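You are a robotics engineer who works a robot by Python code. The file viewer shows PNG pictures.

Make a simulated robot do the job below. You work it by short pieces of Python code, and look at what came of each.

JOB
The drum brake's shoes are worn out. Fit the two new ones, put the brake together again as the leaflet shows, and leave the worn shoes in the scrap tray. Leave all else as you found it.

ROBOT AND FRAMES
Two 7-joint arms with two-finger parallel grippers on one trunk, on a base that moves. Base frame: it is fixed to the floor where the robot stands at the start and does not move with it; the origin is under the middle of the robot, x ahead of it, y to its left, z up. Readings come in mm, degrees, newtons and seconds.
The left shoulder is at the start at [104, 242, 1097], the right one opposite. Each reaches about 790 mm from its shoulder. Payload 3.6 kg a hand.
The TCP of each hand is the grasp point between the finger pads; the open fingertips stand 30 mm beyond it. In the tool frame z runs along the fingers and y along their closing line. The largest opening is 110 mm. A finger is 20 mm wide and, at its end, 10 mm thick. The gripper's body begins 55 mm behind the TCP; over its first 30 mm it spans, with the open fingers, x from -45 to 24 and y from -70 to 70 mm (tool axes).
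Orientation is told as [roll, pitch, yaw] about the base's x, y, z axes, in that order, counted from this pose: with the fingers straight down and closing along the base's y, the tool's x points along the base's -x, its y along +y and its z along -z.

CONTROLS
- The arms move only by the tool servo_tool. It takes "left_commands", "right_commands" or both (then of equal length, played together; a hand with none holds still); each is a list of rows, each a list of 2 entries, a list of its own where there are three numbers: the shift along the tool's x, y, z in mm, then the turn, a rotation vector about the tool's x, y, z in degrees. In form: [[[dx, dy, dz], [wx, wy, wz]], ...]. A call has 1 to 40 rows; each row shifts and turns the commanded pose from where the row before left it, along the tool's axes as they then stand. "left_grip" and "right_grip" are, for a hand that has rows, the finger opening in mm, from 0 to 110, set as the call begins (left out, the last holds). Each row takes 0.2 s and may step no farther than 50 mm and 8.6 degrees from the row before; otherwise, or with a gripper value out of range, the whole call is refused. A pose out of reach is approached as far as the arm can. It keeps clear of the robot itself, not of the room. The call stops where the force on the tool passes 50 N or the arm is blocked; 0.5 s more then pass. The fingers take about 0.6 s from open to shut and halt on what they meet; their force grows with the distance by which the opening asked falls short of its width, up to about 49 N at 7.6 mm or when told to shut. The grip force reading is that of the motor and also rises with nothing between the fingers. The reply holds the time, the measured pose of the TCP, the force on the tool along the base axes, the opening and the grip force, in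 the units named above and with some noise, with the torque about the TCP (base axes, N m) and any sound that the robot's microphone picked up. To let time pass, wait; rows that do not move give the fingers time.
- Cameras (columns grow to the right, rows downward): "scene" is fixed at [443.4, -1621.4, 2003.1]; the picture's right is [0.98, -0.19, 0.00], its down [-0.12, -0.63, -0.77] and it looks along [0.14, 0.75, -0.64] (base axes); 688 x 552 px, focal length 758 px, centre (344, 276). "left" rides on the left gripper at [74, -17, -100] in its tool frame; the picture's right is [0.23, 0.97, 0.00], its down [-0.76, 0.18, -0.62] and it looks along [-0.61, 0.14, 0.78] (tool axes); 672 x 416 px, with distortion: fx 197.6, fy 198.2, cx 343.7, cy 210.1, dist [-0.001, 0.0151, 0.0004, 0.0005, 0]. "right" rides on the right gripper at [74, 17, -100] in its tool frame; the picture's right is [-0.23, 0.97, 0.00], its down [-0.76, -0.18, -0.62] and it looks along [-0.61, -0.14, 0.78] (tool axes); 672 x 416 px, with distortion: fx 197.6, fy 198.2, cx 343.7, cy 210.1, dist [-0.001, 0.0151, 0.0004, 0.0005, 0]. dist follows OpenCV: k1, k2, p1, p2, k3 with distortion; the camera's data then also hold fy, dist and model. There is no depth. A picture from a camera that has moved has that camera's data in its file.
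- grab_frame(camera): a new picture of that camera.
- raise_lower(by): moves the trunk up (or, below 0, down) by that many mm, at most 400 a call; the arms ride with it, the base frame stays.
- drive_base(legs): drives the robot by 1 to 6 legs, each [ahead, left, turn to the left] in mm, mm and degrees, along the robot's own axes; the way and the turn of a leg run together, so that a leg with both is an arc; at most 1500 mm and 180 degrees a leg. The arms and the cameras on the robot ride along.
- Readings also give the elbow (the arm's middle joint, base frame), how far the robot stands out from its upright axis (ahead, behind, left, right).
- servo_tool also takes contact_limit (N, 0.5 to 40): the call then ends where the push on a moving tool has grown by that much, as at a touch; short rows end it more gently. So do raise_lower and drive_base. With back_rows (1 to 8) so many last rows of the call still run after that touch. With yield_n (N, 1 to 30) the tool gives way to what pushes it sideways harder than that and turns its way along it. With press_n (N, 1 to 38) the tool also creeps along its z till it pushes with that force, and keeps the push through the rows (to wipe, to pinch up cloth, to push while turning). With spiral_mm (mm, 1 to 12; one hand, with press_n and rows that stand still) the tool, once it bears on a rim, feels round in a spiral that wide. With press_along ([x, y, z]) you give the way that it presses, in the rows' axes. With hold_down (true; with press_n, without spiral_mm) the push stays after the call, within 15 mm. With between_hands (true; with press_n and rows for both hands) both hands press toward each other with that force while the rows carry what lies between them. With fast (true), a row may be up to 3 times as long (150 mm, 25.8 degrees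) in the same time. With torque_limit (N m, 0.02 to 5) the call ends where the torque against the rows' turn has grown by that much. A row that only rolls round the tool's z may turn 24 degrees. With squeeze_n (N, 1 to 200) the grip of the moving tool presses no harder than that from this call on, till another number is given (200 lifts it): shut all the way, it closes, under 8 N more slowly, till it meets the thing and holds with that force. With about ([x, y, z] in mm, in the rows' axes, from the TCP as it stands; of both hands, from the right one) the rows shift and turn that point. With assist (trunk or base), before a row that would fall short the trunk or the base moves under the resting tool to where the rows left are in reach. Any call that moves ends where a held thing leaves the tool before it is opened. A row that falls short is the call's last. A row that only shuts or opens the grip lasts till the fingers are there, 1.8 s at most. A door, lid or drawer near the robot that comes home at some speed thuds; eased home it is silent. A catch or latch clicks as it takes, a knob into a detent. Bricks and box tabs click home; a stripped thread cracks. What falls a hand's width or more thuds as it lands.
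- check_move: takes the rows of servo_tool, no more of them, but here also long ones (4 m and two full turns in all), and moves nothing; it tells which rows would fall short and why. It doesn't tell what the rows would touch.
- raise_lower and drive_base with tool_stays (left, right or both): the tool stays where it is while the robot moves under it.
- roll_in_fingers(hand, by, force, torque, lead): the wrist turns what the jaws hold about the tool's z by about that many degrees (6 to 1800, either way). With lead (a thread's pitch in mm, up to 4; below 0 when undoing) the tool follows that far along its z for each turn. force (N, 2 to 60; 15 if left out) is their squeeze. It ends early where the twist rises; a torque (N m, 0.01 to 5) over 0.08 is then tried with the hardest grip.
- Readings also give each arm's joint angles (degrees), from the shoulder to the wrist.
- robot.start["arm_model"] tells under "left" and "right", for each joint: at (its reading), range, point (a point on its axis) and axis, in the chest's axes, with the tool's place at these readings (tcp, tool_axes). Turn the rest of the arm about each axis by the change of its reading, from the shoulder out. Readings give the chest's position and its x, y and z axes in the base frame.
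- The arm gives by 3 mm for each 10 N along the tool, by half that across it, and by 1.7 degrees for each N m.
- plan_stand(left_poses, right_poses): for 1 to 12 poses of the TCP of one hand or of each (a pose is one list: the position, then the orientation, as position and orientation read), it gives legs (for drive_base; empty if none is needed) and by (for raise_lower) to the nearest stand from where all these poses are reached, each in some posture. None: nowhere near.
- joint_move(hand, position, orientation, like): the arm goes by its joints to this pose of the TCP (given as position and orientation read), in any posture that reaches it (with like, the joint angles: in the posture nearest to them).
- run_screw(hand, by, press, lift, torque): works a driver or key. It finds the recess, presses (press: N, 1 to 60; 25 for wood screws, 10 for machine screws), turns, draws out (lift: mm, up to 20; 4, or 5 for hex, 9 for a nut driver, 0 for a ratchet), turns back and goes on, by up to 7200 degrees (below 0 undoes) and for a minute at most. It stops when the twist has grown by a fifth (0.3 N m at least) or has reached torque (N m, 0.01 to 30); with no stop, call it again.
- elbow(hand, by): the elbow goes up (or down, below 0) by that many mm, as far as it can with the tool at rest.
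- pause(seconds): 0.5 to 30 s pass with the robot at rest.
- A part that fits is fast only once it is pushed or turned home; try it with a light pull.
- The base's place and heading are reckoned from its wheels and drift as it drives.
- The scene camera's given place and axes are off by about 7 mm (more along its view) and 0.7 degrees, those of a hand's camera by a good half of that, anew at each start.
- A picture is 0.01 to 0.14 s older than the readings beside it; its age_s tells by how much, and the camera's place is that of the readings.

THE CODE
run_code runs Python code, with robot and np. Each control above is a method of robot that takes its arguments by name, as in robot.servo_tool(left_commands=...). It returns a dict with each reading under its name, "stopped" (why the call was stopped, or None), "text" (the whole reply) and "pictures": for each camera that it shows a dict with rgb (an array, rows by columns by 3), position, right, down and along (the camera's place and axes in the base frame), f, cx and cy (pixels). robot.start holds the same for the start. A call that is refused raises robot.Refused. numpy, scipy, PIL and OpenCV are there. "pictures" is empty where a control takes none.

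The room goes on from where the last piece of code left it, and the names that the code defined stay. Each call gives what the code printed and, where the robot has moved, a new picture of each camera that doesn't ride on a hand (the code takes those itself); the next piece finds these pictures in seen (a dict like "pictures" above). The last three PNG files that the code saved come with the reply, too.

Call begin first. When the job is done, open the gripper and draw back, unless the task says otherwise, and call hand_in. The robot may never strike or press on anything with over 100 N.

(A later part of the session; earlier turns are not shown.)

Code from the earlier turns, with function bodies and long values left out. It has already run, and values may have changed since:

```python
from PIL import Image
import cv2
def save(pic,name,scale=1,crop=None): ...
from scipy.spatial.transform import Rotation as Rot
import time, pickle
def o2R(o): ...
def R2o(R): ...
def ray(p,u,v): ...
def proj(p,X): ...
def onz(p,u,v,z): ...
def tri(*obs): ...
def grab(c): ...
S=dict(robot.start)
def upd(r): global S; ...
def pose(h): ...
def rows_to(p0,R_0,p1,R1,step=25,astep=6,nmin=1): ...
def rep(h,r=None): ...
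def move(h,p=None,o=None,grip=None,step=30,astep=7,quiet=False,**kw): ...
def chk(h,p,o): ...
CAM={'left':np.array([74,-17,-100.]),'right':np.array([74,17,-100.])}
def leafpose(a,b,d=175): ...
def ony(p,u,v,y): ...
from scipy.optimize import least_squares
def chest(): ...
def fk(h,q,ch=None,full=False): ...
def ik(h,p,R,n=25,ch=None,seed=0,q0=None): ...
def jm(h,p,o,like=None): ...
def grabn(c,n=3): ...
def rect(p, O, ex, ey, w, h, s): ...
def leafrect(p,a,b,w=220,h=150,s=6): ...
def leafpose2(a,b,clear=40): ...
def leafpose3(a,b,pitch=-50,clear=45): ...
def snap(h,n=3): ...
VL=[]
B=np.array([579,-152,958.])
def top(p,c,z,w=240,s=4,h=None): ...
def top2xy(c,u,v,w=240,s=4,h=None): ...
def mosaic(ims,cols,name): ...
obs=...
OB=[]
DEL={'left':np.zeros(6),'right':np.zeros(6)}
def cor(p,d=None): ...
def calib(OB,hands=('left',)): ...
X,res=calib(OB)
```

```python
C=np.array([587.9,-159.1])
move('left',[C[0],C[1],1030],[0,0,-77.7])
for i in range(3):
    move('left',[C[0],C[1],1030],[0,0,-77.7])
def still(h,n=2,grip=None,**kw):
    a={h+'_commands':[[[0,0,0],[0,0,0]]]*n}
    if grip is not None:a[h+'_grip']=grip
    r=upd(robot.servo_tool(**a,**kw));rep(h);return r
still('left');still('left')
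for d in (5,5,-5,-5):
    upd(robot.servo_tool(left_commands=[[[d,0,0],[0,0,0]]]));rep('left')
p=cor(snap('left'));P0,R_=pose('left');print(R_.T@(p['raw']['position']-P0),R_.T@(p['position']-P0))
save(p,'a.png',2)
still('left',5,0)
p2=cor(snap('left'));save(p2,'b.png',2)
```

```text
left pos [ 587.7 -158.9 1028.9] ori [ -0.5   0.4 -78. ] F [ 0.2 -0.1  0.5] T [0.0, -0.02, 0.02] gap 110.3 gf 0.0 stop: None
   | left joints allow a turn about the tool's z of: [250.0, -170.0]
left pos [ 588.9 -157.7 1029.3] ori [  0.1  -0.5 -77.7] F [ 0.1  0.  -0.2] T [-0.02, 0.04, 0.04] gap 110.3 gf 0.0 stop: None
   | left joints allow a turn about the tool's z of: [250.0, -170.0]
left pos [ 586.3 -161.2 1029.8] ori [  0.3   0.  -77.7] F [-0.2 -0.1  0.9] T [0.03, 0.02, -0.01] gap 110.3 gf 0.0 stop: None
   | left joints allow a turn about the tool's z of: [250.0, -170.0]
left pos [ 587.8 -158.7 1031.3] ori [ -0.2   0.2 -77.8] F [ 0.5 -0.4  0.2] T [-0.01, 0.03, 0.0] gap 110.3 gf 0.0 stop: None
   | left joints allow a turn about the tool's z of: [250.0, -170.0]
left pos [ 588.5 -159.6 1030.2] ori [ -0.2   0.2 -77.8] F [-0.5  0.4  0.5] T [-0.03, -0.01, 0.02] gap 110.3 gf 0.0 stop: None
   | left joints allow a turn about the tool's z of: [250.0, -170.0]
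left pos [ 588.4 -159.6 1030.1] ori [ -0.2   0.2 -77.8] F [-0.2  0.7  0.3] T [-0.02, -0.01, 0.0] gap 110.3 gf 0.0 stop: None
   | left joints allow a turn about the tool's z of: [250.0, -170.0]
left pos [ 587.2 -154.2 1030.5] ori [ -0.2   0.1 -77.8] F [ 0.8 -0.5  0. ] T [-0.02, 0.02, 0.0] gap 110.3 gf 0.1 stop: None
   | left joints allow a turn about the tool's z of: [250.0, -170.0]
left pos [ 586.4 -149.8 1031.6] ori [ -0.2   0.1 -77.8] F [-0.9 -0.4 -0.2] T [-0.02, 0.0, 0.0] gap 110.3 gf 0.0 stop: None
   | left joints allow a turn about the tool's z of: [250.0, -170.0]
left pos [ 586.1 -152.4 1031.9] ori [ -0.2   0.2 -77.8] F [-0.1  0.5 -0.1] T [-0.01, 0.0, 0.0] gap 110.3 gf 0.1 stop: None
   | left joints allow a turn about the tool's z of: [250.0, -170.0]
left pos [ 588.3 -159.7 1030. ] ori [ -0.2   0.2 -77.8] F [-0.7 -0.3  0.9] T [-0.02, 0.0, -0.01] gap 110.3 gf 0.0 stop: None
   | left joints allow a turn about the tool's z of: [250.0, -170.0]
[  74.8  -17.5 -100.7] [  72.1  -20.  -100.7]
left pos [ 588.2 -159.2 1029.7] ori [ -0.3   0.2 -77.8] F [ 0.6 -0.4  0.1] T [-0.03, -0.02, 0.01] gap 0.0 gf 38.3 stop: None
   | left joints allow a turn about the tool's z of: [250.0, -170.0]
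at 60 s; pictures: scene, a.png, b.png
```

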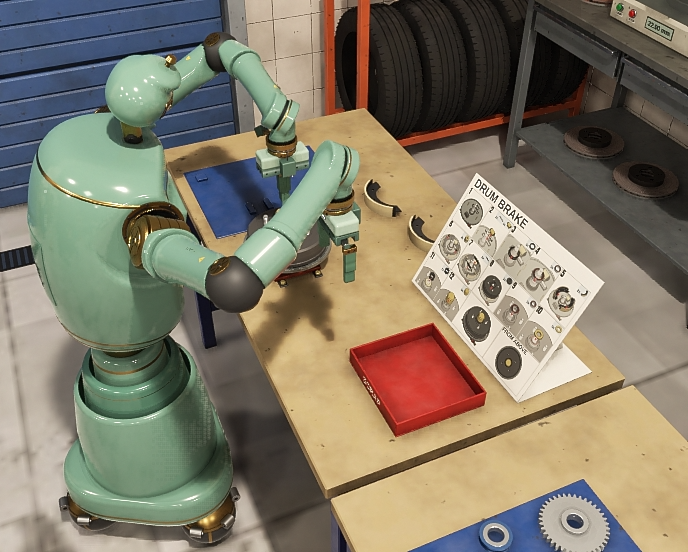

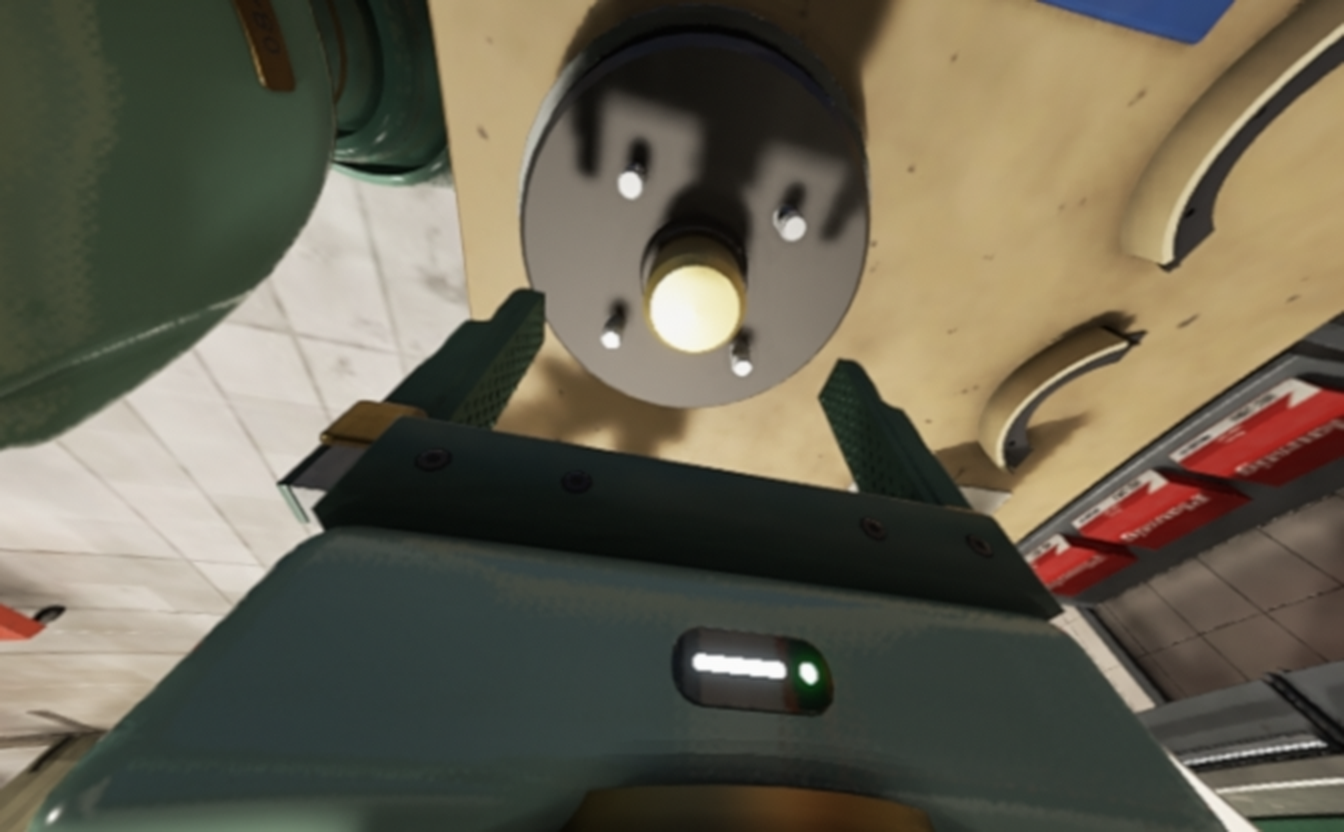

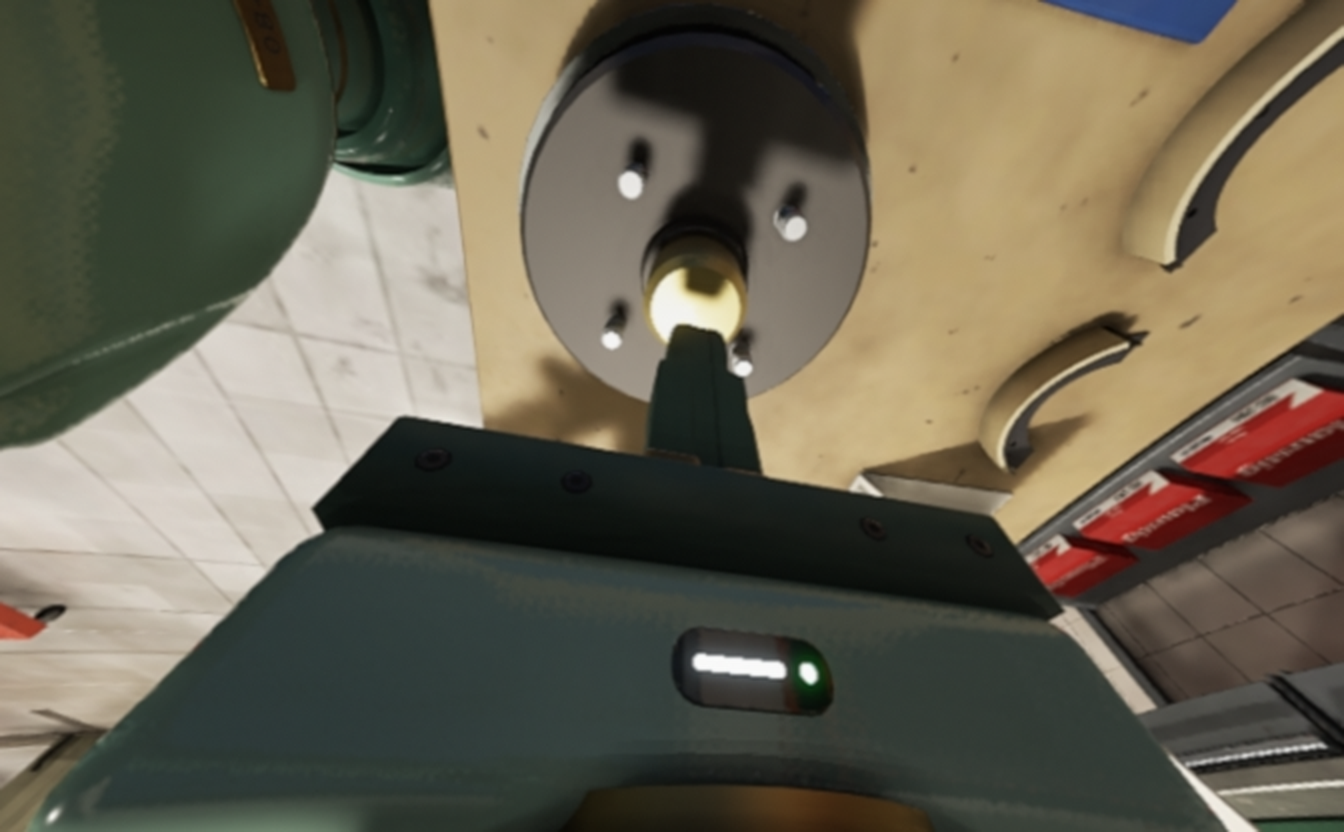

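```python
np.set_printoptions(precision=2)
p0=grab('left');P0,R_=pose('left')
cum=np.zeros(3)
for d in [(3,0,0),(3,0,0),(3,0,0),(0,3,0),(0,3,0),(0,0,-3),(0,0,-3),(-9,0,0),(0,-6,0),(0,0,6),(1,0,0),(1,0,0),(-2,0,0)]:
    upd(robot.servo_tool(left_commands=[[list(d),[0,0,0]],[[0,0,0],[0,0,0]]],left_grip=0));cum+=d
    p=grab('left')
    print(cum,'tcp err',R_.T@(pose('left')[0]-P0)-cum,'cam err',R_.T@(p['position']-p0['position'])-cum,S['left_orientation'],'fk',R_.T@(fk('left',S['left_joint angles'])[0]-P0)-cum, S['chest position'])
```

```text
[3. 0. 0.] tcp err [ 0.45  0.64 -0.99] cam err [ 0.46 -0.38 -1.09] [-0.3, 0.2, -77.8] fk [ 2.49  0.9  -1.39] [247.9, -184.5, 1109.7]
[6. 0. 0.] tcp err [ 0.16  1.32 -1.69] cam err [-0.3  -0.31 -1.18] [-0.3, 0.2, -77.8] fk [ 2.05  0.23 -1.72] [247.8, -184.2, 1109.7]
[9. 0. 0.] tcp err [ 0.79  1.6  -1.47] cam err [-0.44 -0.3   0.03] [-0.3, 0.2, -77.8] fk [ 2.74  1.42 -1.1 ] [247.8, -184.5, 1109.7]
[9. 3. 0.] tcp err [ 1.08  1.52 -2.29] cam err [-0.44  0.49 -0.09] [-0.3, 0.2, -77.8] fk [ 2.37  1.4  -0.73] [247.8, -184.4, 1109.7]
[9. 6. 0.] tcp err [-0.08  1.95 -1.91] cam err [ 0.76  0.92 -0.2 ] [-0.4, 0.2, -77.8] fk [ 1.94  1.46 -1.6 ] [247.9, -184.4, 1109.7]
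[ 9.  6. -3.] tcp err [ 1.15  0.57 -1.8 ] cam err [ 0.98  0.43 -1.3 ] [-0.4, 0.2, -77.7] fk [ 2.17  0.64 -2.36] [247.7, -184.4, 1109.7]
[ 9.  6. -6.] tcp err [ 1.76  1.09 -2.  ] cam err [ 0.98 -0.51 -1.49] [-0.4, 0.2, -77.7] fk [ 2.39  1.4  -1.69] [247.8, -184.4, 1109.7]
[ 0.  6. -6.] tcp err [ 1.7   1.38 -1.43] cam err [ 0.74  1.08 -0.33] [-0.4, 0.2, -77.7] fk [ 2.89  1.09 -1.53] [247.8, -184.2, 1109.7]
[ 0.  0. -6.] tcp err [ 1.95  0.99 -1.5 ] cam err [ 0.65 -0.11 -1.  ] [-0.4, 0.2, -77.7] fk [ 2.84  0.79 -2.01] [247.7, -184.5, 1109.7]
[0. 0. 0.] tcp err [ 0.21  0.96 -1.4 ] cam err [ 0.21  1.38 -0.21] [-0.4, 0.2, -77.7] fk [ 3.15  1.55 -2.14] [247.9, -184.4, 1109.7]
[1. 0. 0.] tcp err [ 0.82  2.02 -1.6 ] cam err [ 1.29  0.8  -1.  ] [-0.4, 0.2, -77.7] fk [ 3.27  1.53 -1.57] [247.8, -184.4, 1109.7]
[2. 0. 0.] tcp err [ 0.98  1.86 -2.3 ] cam err [ 0.42 -0.3  -0.49] [-0.4, 0.2, -77.7] fk [ 3.35  1.53 -2.15] [247.8, -184.4, 1109.7]
[0. 0. 0.] tcp err [ 0.77  0.26 -1.7 ] cam err [-0.41  0.01 -1.1 ] [-0.4, 0.2, -77.7] fk [ 2.21  0.95 -1.38] [247.8, -184.4, 1109.7]
at 68 s; pictures: scene
```

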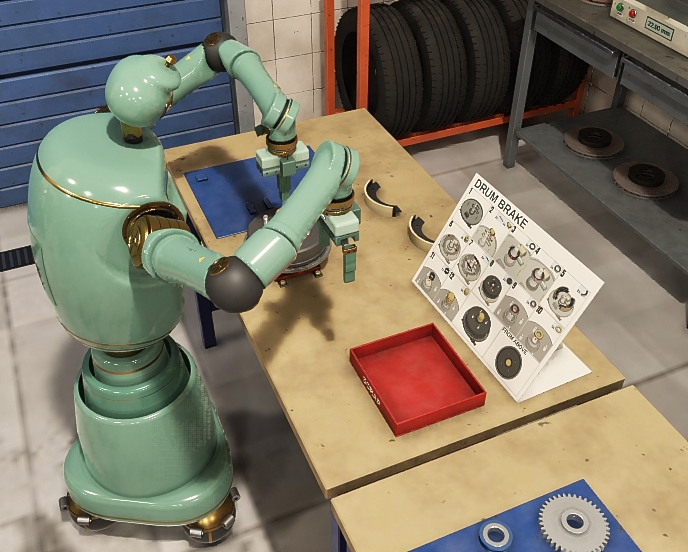

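```python
def orth(M):
    U,_,Vt=np.linalg.svd(M);return U@Vt
MN={}
for h,s in (('left',1),('right',-1)):
    p=robot.start['pictures'].get(h)
MN={'left':None,'right':None}
# nominal mounts (camera axes in the tool frame), from the geometry given
for h,s in (('left',1),('right',-1)):
    a=np.arctan2(17,74);t=np.radians(38.5)
    right=np.array([s*np.sin(a),np.cos(a),0]);inw=np.array([-np.cos(a),s*np.sin(a),0])
    along=inw*np.sin(t)+np.array([0,0,1])*np.cos(t);down=np.cross(along,right)
    MN[h]=np.stack([right,down,along],1);print(MN[h].T)
E={}
def meas(h):
    p=grab(h);P,R=pose(h)
    Rc=orth(np.stack([p['right'],p['down'],p['along']],1))@MN[h].T
    Rf=fk(h,S[h+'_joint angles'])[1]
    Rm=Rot.from_matrix([R,Rc,Rf]).mean().as_matrix()
    Pc=np.array(p['position'])-Rm@CAM[h]
    return (P+Pc)/2,Rm,(P,R,Pc,Rc,Rf)
def reset(h):
    P,R,_=meas(h);E[h]=dict(p=P,R=R,vp=0.2,vR=0.02)
def fuse(h,rot=True):
    P,R,_=meas(h);e=E[h]
    dv=Rot.from_matrix(e['R'].T@R).as_rotvec(degrees=True)
    if np.linalg.norm(P-e['p'])>2.5 or np.linalg.norm(dv)>1.2:
        print('  !track off',P-e['p'],dv);reset(h);return
    k=e['vp']/(e['vp']+0.2);e['p']=e['p']+k*(P-e['p']);e['vp']*=1-k
    if rot:
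        k=e['vR']/(e['vR']+0.02);e['R']=e['R']@Rot.from_rotvec(k*dv,degrees=True).as_matrix();e['vR']*=1-k
def rep(h,r=None):
    print(h,'est',E[h]['p'] if h in E else None,'rd',np.array(S[h+'_position']),np.array(S[h+'_orientation']),'F',np.array(S[h+'_ft_force']),'T',S[h+'_torque'],'gap',S[h+'_finger_gap'],'gf',S[h+'_grasp_force'],'stop:',S['stopped'])
    extra=[l for l in S['text'].split('\n') if not l.startswith(('t:','left_','right_','left joints','right joints','trunk travel','robot x','stands out','chest '))]
    if extra: print('   |',' / '.join(extra))
Z=[[0,0,0],[0,0,0]]
def go(h,p=None,o=None,grip=None,step=30,astep=7,quiet=False,tail=0,dofuse=True,d=None,**kw):
    e=E[h];p0,R_0=e['p'],e['R']
    p1=p0.copy() if p is None else np.array(p,float)
    if d is not None:p1=p1+np.array(d,float)
    R1=R_0 if o is None else (o2R([0,0,o]) if np.ndim(o)==0 else np.array(o) if np.ndim(o)==2 else o2R(o))
    rows=rows_to(p0,R_0,p1,R1,step,astep)+[Z]*tail
    ang=np.degrees(Rot.from_matrix(R_0.T@R1).magnitude());dist=np.linalg.norm(p1-p0)
    while rows:
        a={h+'_commands':rows[:40]};rows=rows[40:]
        if grip is not None:a[h+'_grip']=float(grip)
        r=upd(robot.servo_tool(**a,**kw))
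        if r['stopped']:break
    if r['stopped'] or 'press_n' in kw or 'yield_n' in kw: reset(h)
    else:
        e['p'],e['R']=p1,R1;e['vp']+=(0.002*dist)**2+0.001;e['vR']+=(0.002*ang)**2+1e-4
        if dofuse and dist>0.9: fuse(h,ang>2)
    if not quiet or r['stopped']: rep(h)
    return r
def snap(h,n=3):
    p=grabn(h,n);p['hand']=h;e=E[h]
    p['tcp'],p['R']=e['p'].copy(),e['R'].copy()
    p['position']=e['p']+e['R']@CAM[h];p['right'],p['down'],p['along']=(e['R']@MN[h]).T
    return cor(p)
for h in ('left','right'):
    reset(h);_,_,(P,R,Pc,Rc,Rf)=meas(h);print(P,Pc,R2o(R),R2o(Rc),R2o(Rf))
ds=[]
for p in VL:
    M=orth(np.stack([p['right'],p['down'],p['along']],1));print(Rot.from_matrix((p['R']@MN['left']).T@M).as_rotvec(degrees=True))
```

```text
[[ 0.22  0.97  0.  ]
 [-0.76  0.18 -0.62]
 [-0.61  0.14  0.78]]
[[-0.22  0.97  0.  ]
 [-0.76 -0.18 -0.62]
 [-0.61 -0.14  0.78]]
[ 588.3 -158.4 1031.4] [ 587.76 -158.95 1031.45] [ -0.4   0.2 -77.7] [ -0.21   0.13 -77.65] [ -0.28   0.29 -77.84]
[ 646.6 -492.9 1097.5] [ 647.68 -493.02 1098.3 ] [-0.3 -0.3 12.5] [-0.2  -0.39 12.29] [-0.32 -0.27 12.49]
[-0.03  0.07 -0.15]
[-0.18  0.01 -0.06]
[-0.05 -0.03 -0.08]
[ 0.08  0.26 -0.18]
[-0.01  0.28 -0.34]
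[-0.09  0.23 -0.38]
at 68 s; pictures: none, as the robot has not moved
```

```python
for h,s in (('left',1),('right',-1)):
    a=np.radians(13.2);t=np.radians(38.55)
    right=np.array([s*np.sin(a),np.cos(a),0]);inw=np.array([-np.cos(a),s*np.sin(a),0])
    along=inw*np.sin(t)+np.array([0,0,1])*np.cos(t);down=np.cross(along,right)
    MN[h]=np.stack([right,down,along],1)
TH=12.0
U=np.array([np.cos(np.radians(TH)),np.sin(np.radians(TH)),0]);V=np.array([-U[1],U[0],0]);ZZ=np.array([0,0,1.])
def W(u,v,z): return np.array([C[0],C[1],0])+u*U+v*V+z*ZZ
def toW(p): d=np.array(p)-[C[0],C[1],0];return np.array([d@U,d@V,d[2]])
def lookpose(h,tgt,o,px,dist):
    R=o2R(o) if np.ndim(o)==1 else o
    d=MN[h]@np.array([(px[0]-343.7)/197.6,(px[1]-210)/198.2,1]);d=R@d/np.linalg.norm(d)
    return np.array(tgt)-d*dist-R@CAM[h],R
def view(p,tgt,w=160,h=120,s=6,vertical=False):
    d=np.array(tgt)-p['position'];d/=np.linalg.norm(d)
    ex=np.cross(d,ZZ);ex/=np.linalg.norm(ex);ey=-ZZ if vertical else np.cross(d,ex)
    return rect(p,np.array(tgt)-ex*w/2-ey*h/2,ex,ey,w,h,s)
def grid(im,x0,y0,s,stepmm=10,sx=1,sy=-1):
    # x0,y0: the values at the top-left corner
    im=im.copy();H,Wd=im.shape[:2]
    for k in range(-200,200):
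        x=(k*stepmm-x0)*s*sx;y=(k*stepmm-y0)*s*sy
        if 0<=x<Wd:
            cv2.line(im,(int(round(x)),0),(int(round(x)),8),(255,0,0),1);cv2.putText(im,str(k*stepmm),(int(x)-10,20),0,0.4,(255,0,0),1)
        if 0<=y<H:
            cv2.line(im,(0,int(round(y))),(8,int(round(y))),(255,0,0),1);cv2.putText(im,str(k*stepmm),(10,int(y)+4),0,0.4,(255,0,0),1)
    return im
def side(p,tgt,w=160,h=120,s=6): return grid(view(p,tgt,w,h,s,True),-w/2,tgt[2]+h/2,s)
def put(im,name='a.png'): Image.fromarray(im).save(name)
OBS=lookpose('right',W(0,0,920),[18,0,12],(610,130),235);print(toW(OBS[0]),toW(OBS[0]+OBS[1]@CAM['right']),toW(OBS[0]+OBS[1][:,2]*30))
chk('right',*OBS)
for o in ik('right',*OBS,n=10):print(round(o[0]),o[1],o[2])
```

```text
[  -8.66 -189.56  901.23] [ -82.66 -204.29 1001.59] [  -8.66 -180.29  872.7 ]
every row is in reach
16 [ -34.08  122.48   33.32  128.02  -85.29   56.12 -144.57] [ 514.66 -635.34 1210.96]
16 [  54.2    59.63  -37.16  128.04  125.79 -116.49   96.23] [ 498.49 -644.45  990.51]
16 [  99.1    69.61  -90.47  128.05 -108.84   85.97 -148.28] [ 507.31 -665.13 1095.83]
12 [ -24.43  135.24   17.61  128.02  -66.84   40.11 -150.18] [ 517.25 -592.72 1269.47]
0 [  41.18   43.59  -16.34  127.9  -164.    150.81  172.  ] [ 490.54 -593.85  914.38]
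at 68 s; pictures: scene
```

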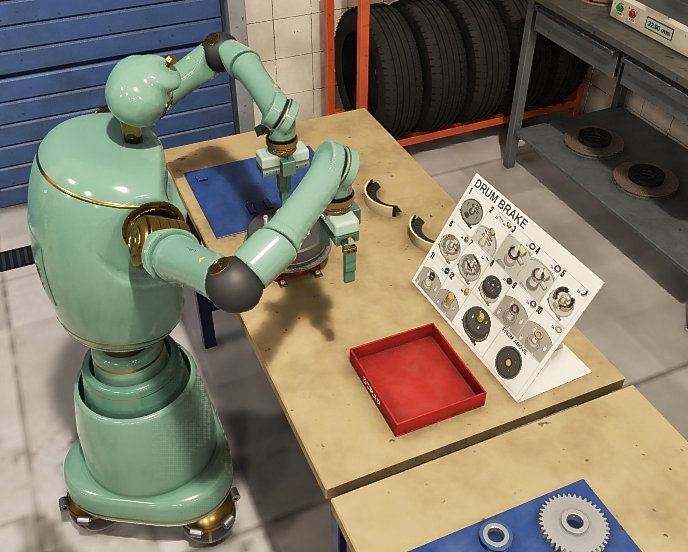

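```python
go('right',W(-9,-230,1020),OBS[1],grip=0);print(S['right_joint angles'],S['right_elbow'])
go('right',OBS[0]+[0,0,10],OBS[1],tail=1);print(S['right_joint angles'],S['right_elbow'])
PR=snap('right');save(PR,'b.png',2)
put(side(PR,W(0,0,920),240,170,5))
```

```text
!track off [-1.04  0.12  2.61] [-0.    0.14  0.12]
right est [ 625.88 -385.83 1022.61] rd [ 625.1 -385.4 1021.9] [18.   0.2 11.9] F [ 0.3  0.6 -0.4] T [0.03, 0.05, -0.03] gap 0.1 gf 37.8 stop: None
[142.1, 72.5, -113.2, 123.4, 149.0, -98.6, 79.4] [475.2, -681.4, 1168.6]
right est [ 619.18 -345.44  910.61] rd [ 618.5 -344.9  910.4] [18.2 -0.3 11.9] F [ 0.7 -0.5  0.3] T [0.01, 0.05, 0.01] gap 0.1 gf 37.6 stop: None
[123.8, 67.7, -115.7, 128.7, 123.2, -76.2, 77.4] [510.2, -662.0, 1136.1]
at 72 s; pictures: scene, b.png, a.png
```

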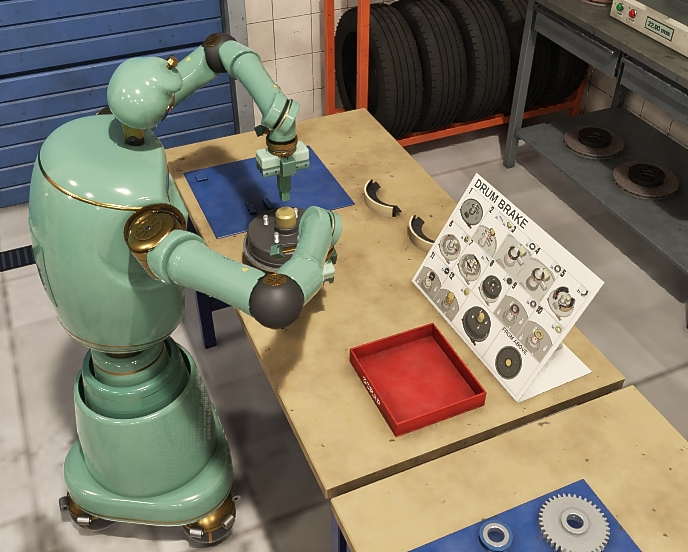

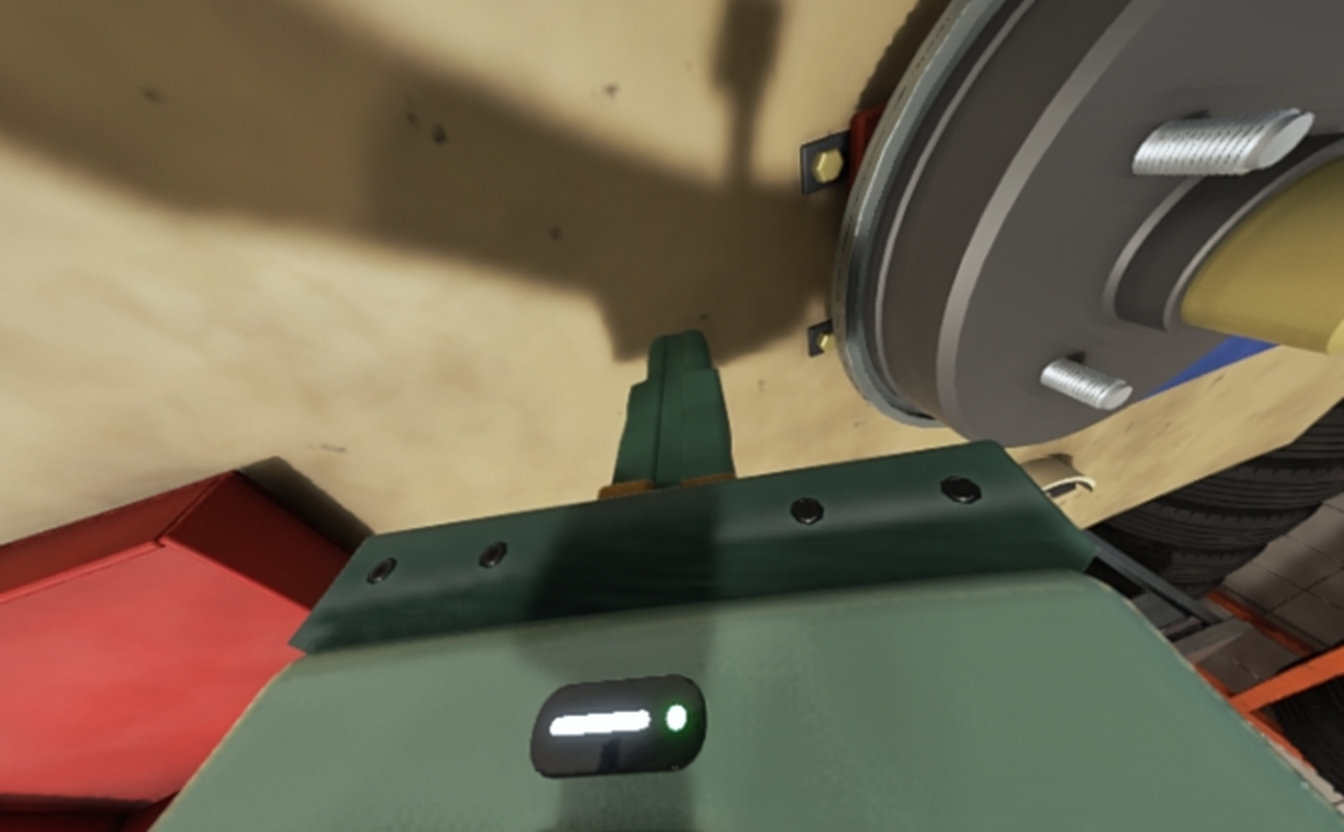

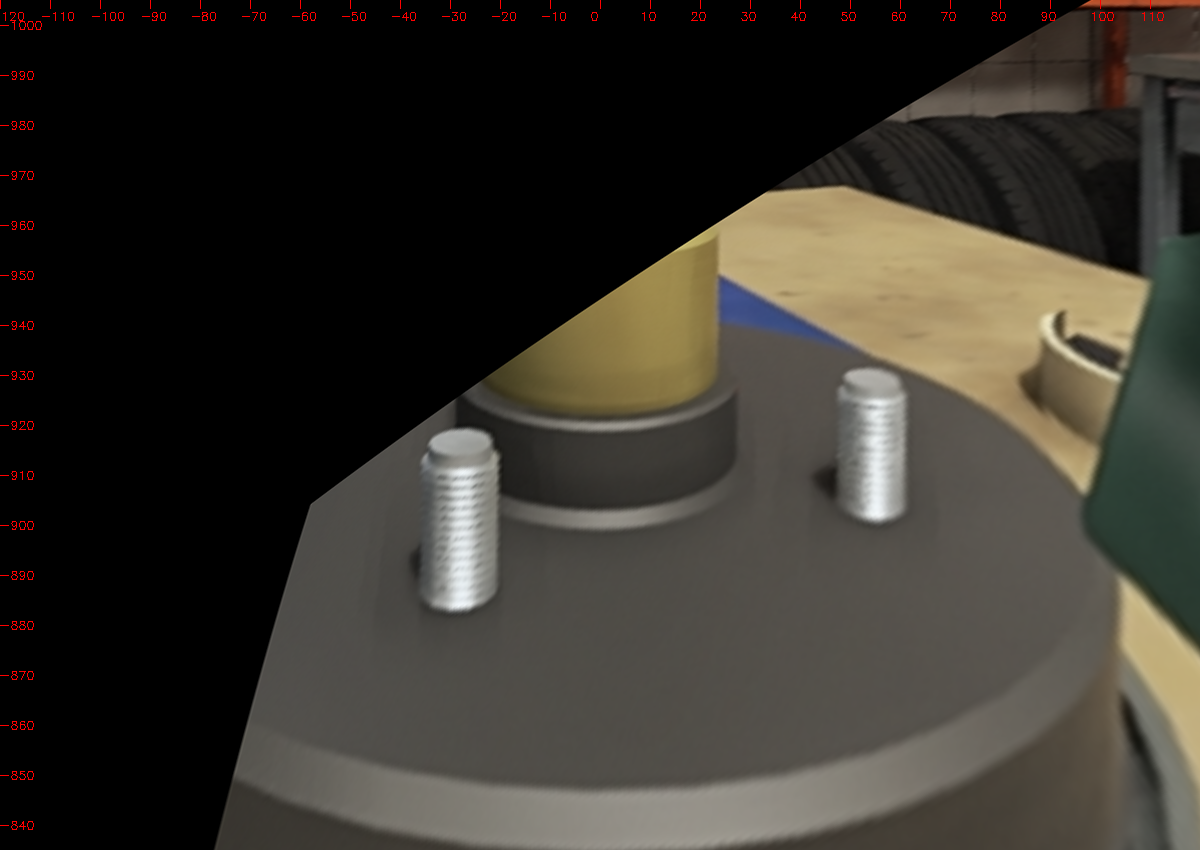

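```python
VR=[PR]
go('right',W(-9,-230,1000),[0,0,12],quiet=True,tail=1);VR.append(snap('right'))
for uv,z,o in [((40,-230),950,[0,-20,12]),((0,-250),950,[15,15,12]),((30,-260),960,[0,0,60]),((40,-270),980,[0,0,110]),((0,-280),950,[0,15,160]),((20,-290),1000,[-15,0,200]),((20,-260),1000,[0,0,100]),((40,-250),980,[-10,0,-20])]:
    r=go('right',W(*uv,z),o,tail=1,quiet=True);print(S['right_joint angles'],E['right']['p']-S['right_position'])
    if r['stopped']:break
    for dd in (2,-2): go('right',d=[0,0,dd],tail=1,quiet=True)
    VR.append(snap('right'))
go('right',W(20,-330,1020),[0,0,12])
mosaic([top(p,W(50,-200,0),820,500,0.9) for p in VR[:9]],3,'a.png')
```

```text
[133.1, 66.0, -117.0, 132.9, 106.3, -88.2, 93.1] [ 0.74 -0.02  0.25]
[131.6, 67.2, -118.5, 113.7, 151.4, -101.4, 74.2] [ 1.43  0.79 -1.64]
[127.1, 65.0, -108.9, 118.6, 133.9, -106.5, 37.3] [0.25 0.89 0.7 ]
[121.8, 65.8, -99.2, 115.6, 138.2, -114.7, -10.6] [ 2.16  0.4  -1.15]
[112.0, 74.6, -92.3, 135.5, 118.4, -114.1, -50.2] [ 0.89 -1.41 -0.41]
[108.1, 74.8, -81.8, 112.3, 147.5, -114.9, -109.9] [-0.17  0.64 -0.66]
[120.1, 66.0, -96.5, 118.8, 140.1, -117.0, 4.1] [-0.17  1.55  0.54]
[134.9, 52.2, -122.0, 111.8, 139.5, -107.3, 118.6] [-0.81 -0.65  1.83]
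  !track off [1.98 1.54 0.17] [ 0.1  -0.09 -0.38]
right est [ 678.05 -476.19 1020.17] rd [ 677.9 -476.4 1018.9] [-0.1  0.  12.3] F [-0.6 -0.2  0.2] T [-0.03, -0.03, 0.01] gap 0.1 gf 38.5 stop: None
at 102 s; pictures: scene, a.png
```

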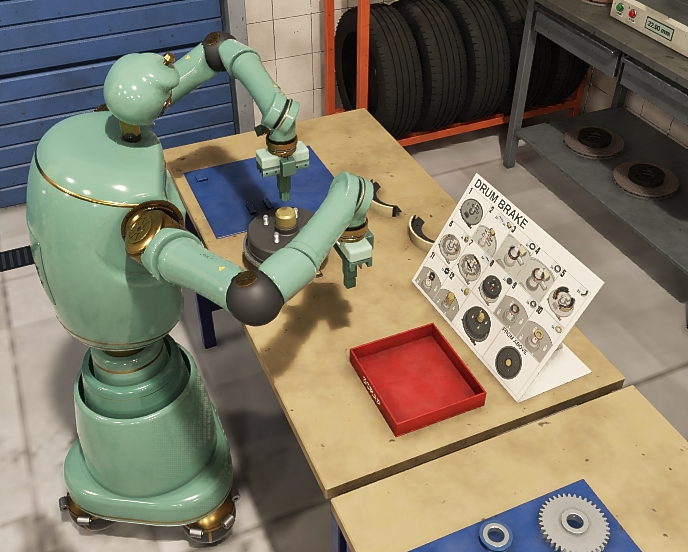

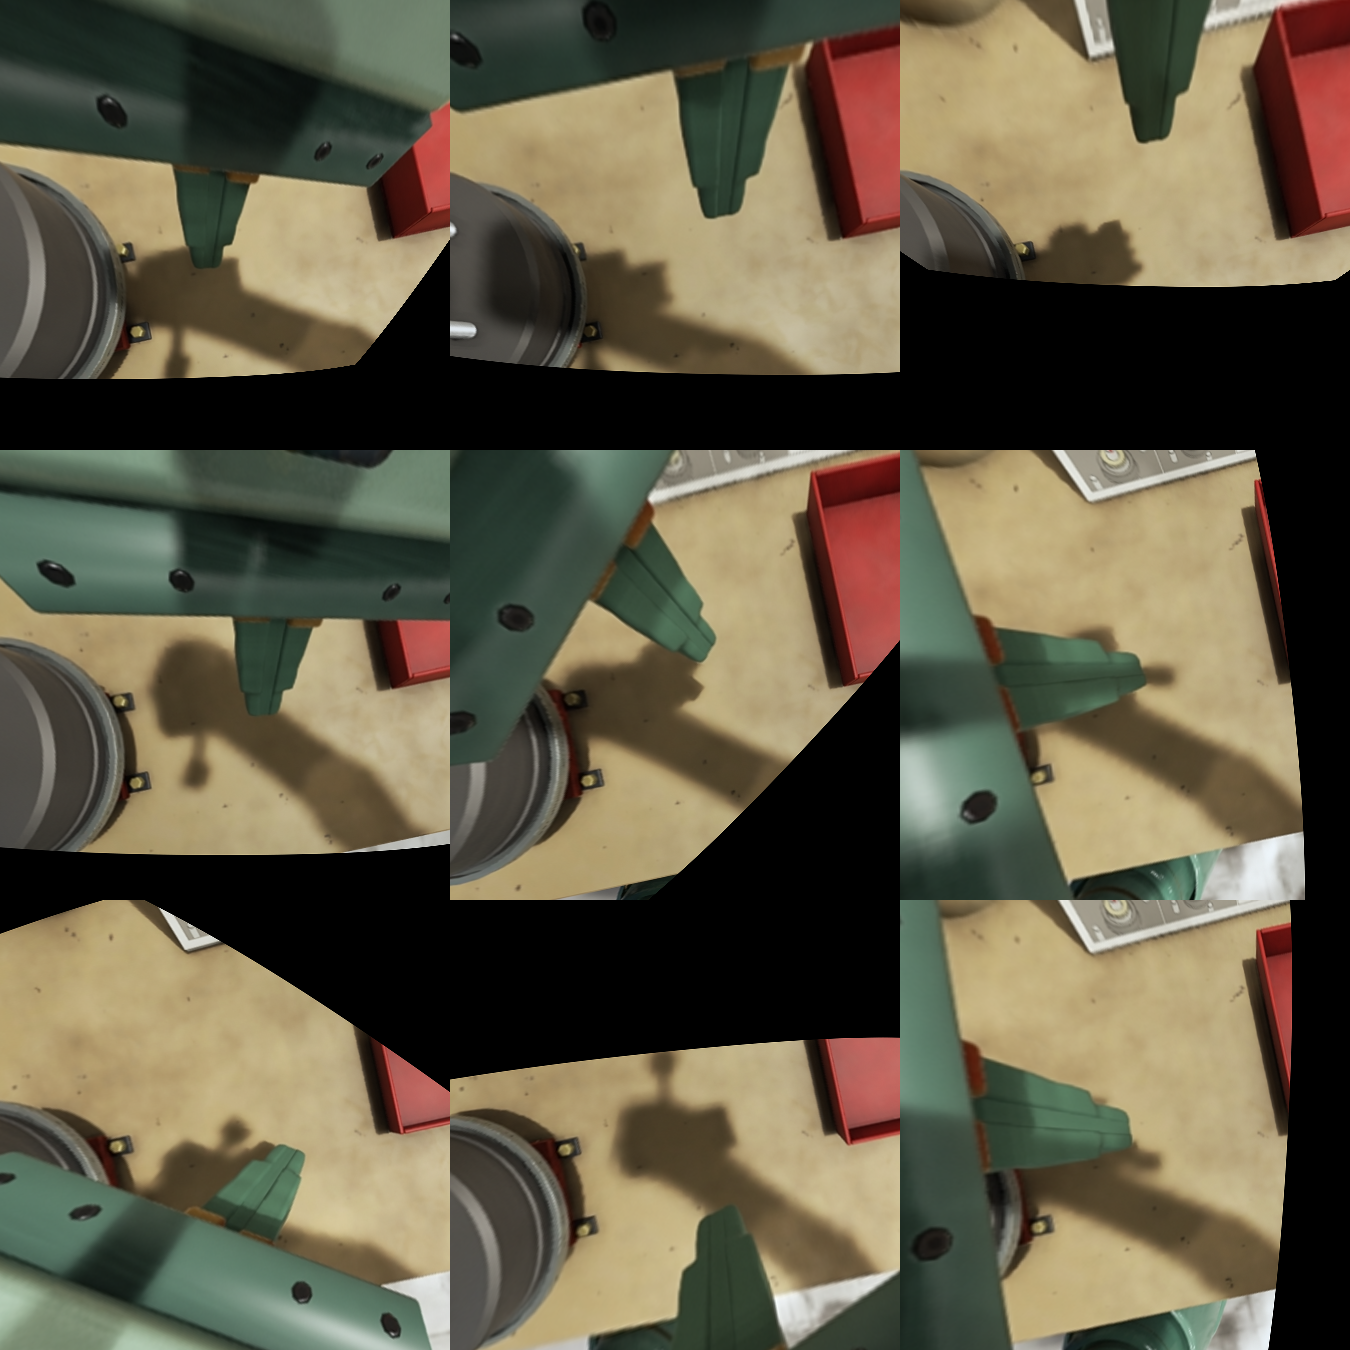

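```python
VL2=[]
go('left',W(60,60,1040),[0,0,-60],quiet=True,tail=1)
for uv,z,o in [((140,40),1010,[0,0,-78]),((130,0),1020,[0,0,-130]),((110,20),1010,[15,0,-170]),((150,60),1000,[0,-20,-100]),((140,60),1000,[-15,-15,-30]),((170,60),1000,[0,-15,20]),((150,120),950,[0,0,-60]),((100,170),950,[0,0,-140]),((-40,170),980,[0,0,-100]),((-40,150),1000,[0,10,-10])]:
    r=go('left',W(*uv,z),o,tail=1,quiet=True);print(S['left_joint angles'],E['left']['p']-S['left_position'])
    if r['stopped']:break
    for dd in (2,-2): go('left',d=[0,0,dd],tail=1,quiet=True)
    VL2.append(snap('left'))
mosaic([top(p,W(120,0,0),820,500,0.9) for p in VL2[:9]],3,'a.png')
```

```text
!track off [-2.66 -0.83 -0.77] [-0.07  0.04  0.25]
[121.9, 4.6, -101.1, 69.2, 144.7, -106.9, 6.3] [-0.14 -0.1  -0.27]
  !track off [3.05 1.7  0.57] [0.08 0.03 0.06]
[115.3, -1.8, -87.9, 62.0, 141.0, -120.1, -36.3] [-0.19  0.12  0.07]
[103.9, 11.6, -73.6, 82.9, 130.6, -112.8, -72.6] [0.46 1.84 0.25]
[109.6, 15.6, -85.5, 71.1, 142.9, -104.2, -22.3] [ 0.22 -0.01 -0.04]
  !track off [-2.72 -0.51  0.3 ] [-0.14 -0.02  0.01]
[119.2, 20.4, -99.4, 82.8, 139.3, -82.6, 38.9] [-1.51 -1.85 -0.19]
[134.4, 4.1, -120.2, 77.9, 135.7, -81.2, 95.9] [-0.13  0.96 -0.92]
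[116.4, 17.4, -104.0, 79.3, 135.1, -99.6, 17.9] [-0.91  0.51  0.96]
[107.7, 31.7, -87.9, 99.3, 132.0, -114.7, -46.3] [-0.36 -1.57  0.81]
  !track off [ 0.36 -1.13  2.37] [0.23 0.14 0.04]
[125.4, 38.1, -97.0, 129.4, 139.4, -102.1, 9.2] [-1.21 -0.46 -0.33]
[145.4, 25.9, -118.1, 119.4, 155.3, -87.6, 79.0] [-1.2  -0.4   0.61]
at 138 s; pictures: scene, a.png
```

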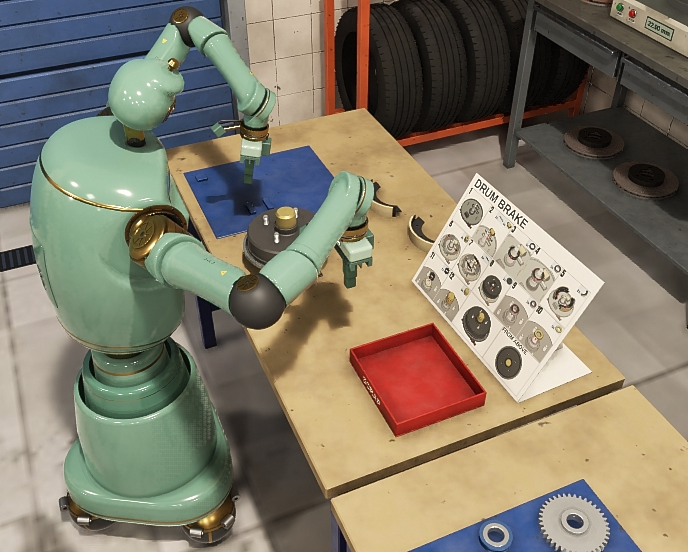

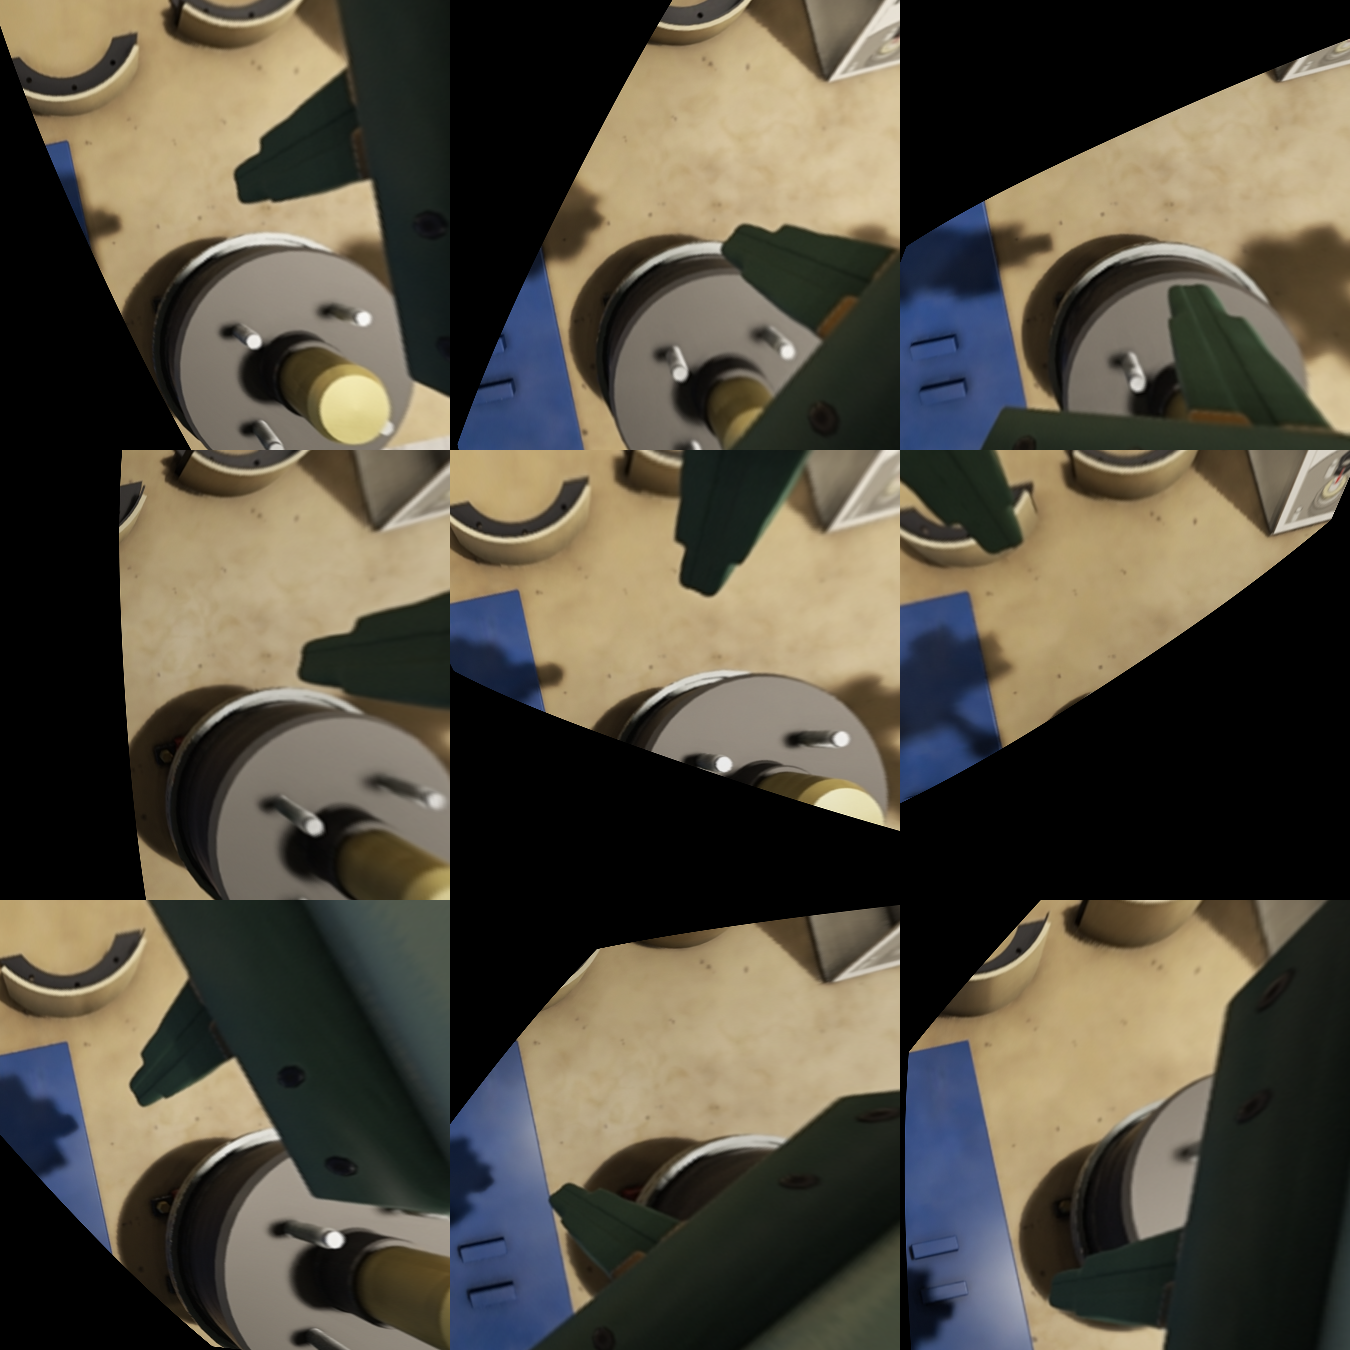

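```python
from scipy import ndimage as ndi
def specks(p,z=820):
    im=np.asarray(p['rgb'],np.float32);g=np.log(im[...,:2].mean(2)+5)
    dog=ndi.gaussian_filter(g,1.1)-ndi.gaussian_filter(g,2.6)
    mn=(dog==ndi.minimum_filter(dog,7))&(dog<-0.018)
    bg=ndi.uniform_filter(im,(13,13,1));out=[]
    tab=(im[...,0]>im[...,1]*1.05)&(im[...,0]<im[...,1]*1.4)&(im[...,1]>im[...,2]*1.17)
    tab=ndi.minimum_filter(ndi.median_filter(tab.astype(np.uint8),5),13)
    for v,u in zip(*np.nonzero(mn)):
        if not(6<u<665 and 6<v<300) or not tab[v,u]:continue
        d=dog[v-1:v+2,u-1:u+2]
        H=np.array([[d[1,0]-2*d[1,1]+d[1,2],(d[0,0]+d[2,2]-d[0,2]-d[2,0])/4],[0,d[0,1]-2*d[1,1]+d[2,1]]]);H[1,0]=H[0,1]
        ev=np.linalg.eigvalsh(H)
        if ev[0]<=0 or ev[1]/ev[0]>3.5:continue
        ring=[g[v+int(round(5*np.sin(a))),u+int(round(5*np.cos(a)))] for a in np.arange(8)*np.pi/4]
        if np.ptp(ring)>0.16:continue
        o=-np.linalg.solve(H,[(d[1,2]-d[1,0])/2,(d[2,1]-d[0,1])/2])
        X=onz(p,u+o[0],v+o[1],z)
        if np.linalg.norm(X-p['position'])<480 and (X-p['position'])@p['along']>0: out.append((u+o[0],v+o[1],X))
    return out
ALL=[cor(p) for p in VL+VL2+VR]
SP=[specks(p) for p in ALL];print([len(s) for s in SP])
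from scipy.cluster.hierarchy import fclusterdata
def cluster(t):
    pts=[(i,s[0],s[1],onz(cor(ALL[i]),s[0],s[1],ZT)) for i,ss in enumerate(SP) for s in ss]
    lab=fclusterdata(np.array([q[3][:2] for q in pts]),t,'distance',method='average');ob=[]
    for l in set(lab):
        m=[q for q,k in zip(pts,lab) if k==l]
        if len(m)>=3 and len({q[0] for q in m})==len(m): ob+=[(q[0],l,q[1],q[2]) for q in m]
    return ob
ZT=820
ob=cluster(4.5);print(len(ob),len({o[1] for o in ob}))
pickle.dump(ALL,open('all.pkl','wb'))
```

```text
[9, 5, 6, 10, 8, 0, 19, 18, 11, 19, 17, 23, 15, 17, 12, 8, 11, 12, 12, 12, 10, 9, 18, 10, 13, 16]
166 34
at 138 s; pictures: none, as the robot has not moved
```

```python
from scipy.sparse import lil_matrix
def ba(ob):
    global ZT
    labs=sorted({o[1] for o in ob});nv=len(ALL)
    vi=np.array([o[0] for o in ob]);li=np.array([labs.index(o[1]) for o in ob]);UV=np.array([o[2:] for o in ob])
    X0=np.array([np.mean([onz(cor(ALL[o[0]]),o[2],o[3],ZT)[:2] for o in ob if o[1]==l],0) for l in labs])
    pos=np.array([p['raw']['position'] for p in ALL]);M=np.array([orth(np.stack([p['raw'][k] for k in ('right','down','along')],1)) for p in ALL])
    hi=np.array([0 if p['hand']=='left' else 1 for p in ALL])
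    def f(x):
        D=x[:12].reshape(2,6);z=x[12];Pv=x[13:13+6*nv].reshape(nv,6);X=x[13+6*nv:].reshape(-1,2)
        d=D[hi]+Pv
        P=pos+np.einsum('nij,nj->ni',M,d[:,:3]);M2=M@Rot.from_rotvec(d[:,3:],degrees=True).as_matrix()
        c=np.einsum('nji,nj->ni',M2[vi],np.c_[X[li],np.full(len(li),z)]-P[vi])
        xx=c[:,0]/c[:,2];yy=c[:,1]/c[:,2];r2=xx*xx+yy*yy;s=1-0.001*r2+0.0151*r2**2;p1,p2=.0004,.0005
        u=(xx*s+2*p1*xx*yy+p2*(r2+2*xx*xx))*197.6+343.7;v=(yy*s+p1*(r2+2*yy*yy)+2*p2*xx*yy)*198.2+210.1
        r=(np.c_[u,v]-UV).ravel()/0.3
        r=np.sign(r)*np.sqrt(2*(np.sqrt(1+r*r)-1)+1e-12)
        return np.r_[r,(Pv/[.5,.5,.5,.12,.12,.12]).ravel(),(D/[3,3,3,.4,.4,.4]).ravel()]
    s=least_squares(f,np.r_[DEL['left'],DEL['right'],ZT,np.zeros(6*nv),X0.ravel()],max_nfev=30)
    DEL['left'],DEL['right']=s.x[:6],s.x[6:12];ZT=s.x[12]
    cov=np.linalg.inv(s.jac.T@s.jac)
    print(DEL,ZT,'sd',np.sqrt(np.diag(cov)[:13]),'med',np.median(np.abs(s.fun[:2*len(ob)]))*.3,'view sd',s.x[13:13+6*nv].reshape(nv,6).std(0))
ba(ob);ob=cluster(3);print(len(ob));ba(ob);ob=cluster(2.5);print(len(ob));ba(ob)
for k in 'ABCDK': print(k,*tri(*[(cor(p),*uv) for p,kk,uv in OB if kk==k]))
```

```text
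{'left': array([-1.46,  5.93, -3.41, -0.21, -0.17,  0.02]), 'right': array([ 0.39,  1.68, -0.44, -0.37,  0.26, -0.34])} 820.9047453305138 sd [0.45 0.69 0.7  0.08 0.09 0.08 0.52 0.8  0.8  0.13 0.09 0.1  0.82] med 0.09434494791195881 view sd [0.16 0.18 0.29 0.05 0.06 0.06]
220
{'left': array([-1.25,  5.8 , -3.46, -0.29, -0.1 , -0.21]), 'right': array([ 1.97,  2.57, -0.22, -0.24,  0.18, -0.22])} 820.3638727051801 sd [0.35 0.61 0.63 0.07 0.06 0.06 0.31 0.54 0.67 0.09 0.06 0.07 0.74] med 0.08109551736635483 view sd [0.2  0.19 0.32 0.04 0.06 0.07]
236
{'left': array([-1.29,  5.77, -3.55, -0.31, -0.08, -0.23]), 'right': array([ 1.87,  2.31, -0.58, -0.32,  0.22, -0.26])} 820.4123320895883 sd [0.34 0.6  0.62 0.07 0.06 0.06 0.29 0.52 0.65 0.08 0.06 0.06 0.73] med 0.07914637526222239 view sd [0.21 0.21 0.36 0.04 0.07 0.07]
A [ 617.85 -113.16  936.09] [1.57 0.66 1.7  0.55 0.95 0.65]
B [ 633.73 -187.81  937.95] [1.45 0.29 2.01 0.51 1.29 0.5 ]
C [ 558.61 -204.29  936.34] [0.6  1.36 1.12 0.05]
D [ 542.76 -129.89  936.18] [0.88 0.06 1.25 0.17 0.87 0.68]
K [ 588.45 -158.47  965.55] [1.88 0.34 1.96 0.44 1.26 0.24]
at 138 s; pictures: none, as the robot has not moved
```

```python
def toolview(p,x0=10,w=130,h=90,s=6,zc=5):
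    R,P=p['R'],p['tcp']
    im=rect(p,P+R@np.array([x0,-w/2,zc+h/2]),R[:,1],-R[:,2],w,h,s)
    return grid(im,-w/2,zc+h/2,s)
pl=cor(VL2[0]);pr=cor(VR[1])
mosaic([toolview(pl,10,60,90,8),toolview(pr,10,60,90,8)],2,'a.png')
put(side(cor(VL2[6]),W(0,0,920),240,170,5),'b.png')
put(side(cor(VR[0]),W(0,0,920),240,170,5),'c.png')
```

```text
at 138 s; pictures: a.png, b.png, c.png
```

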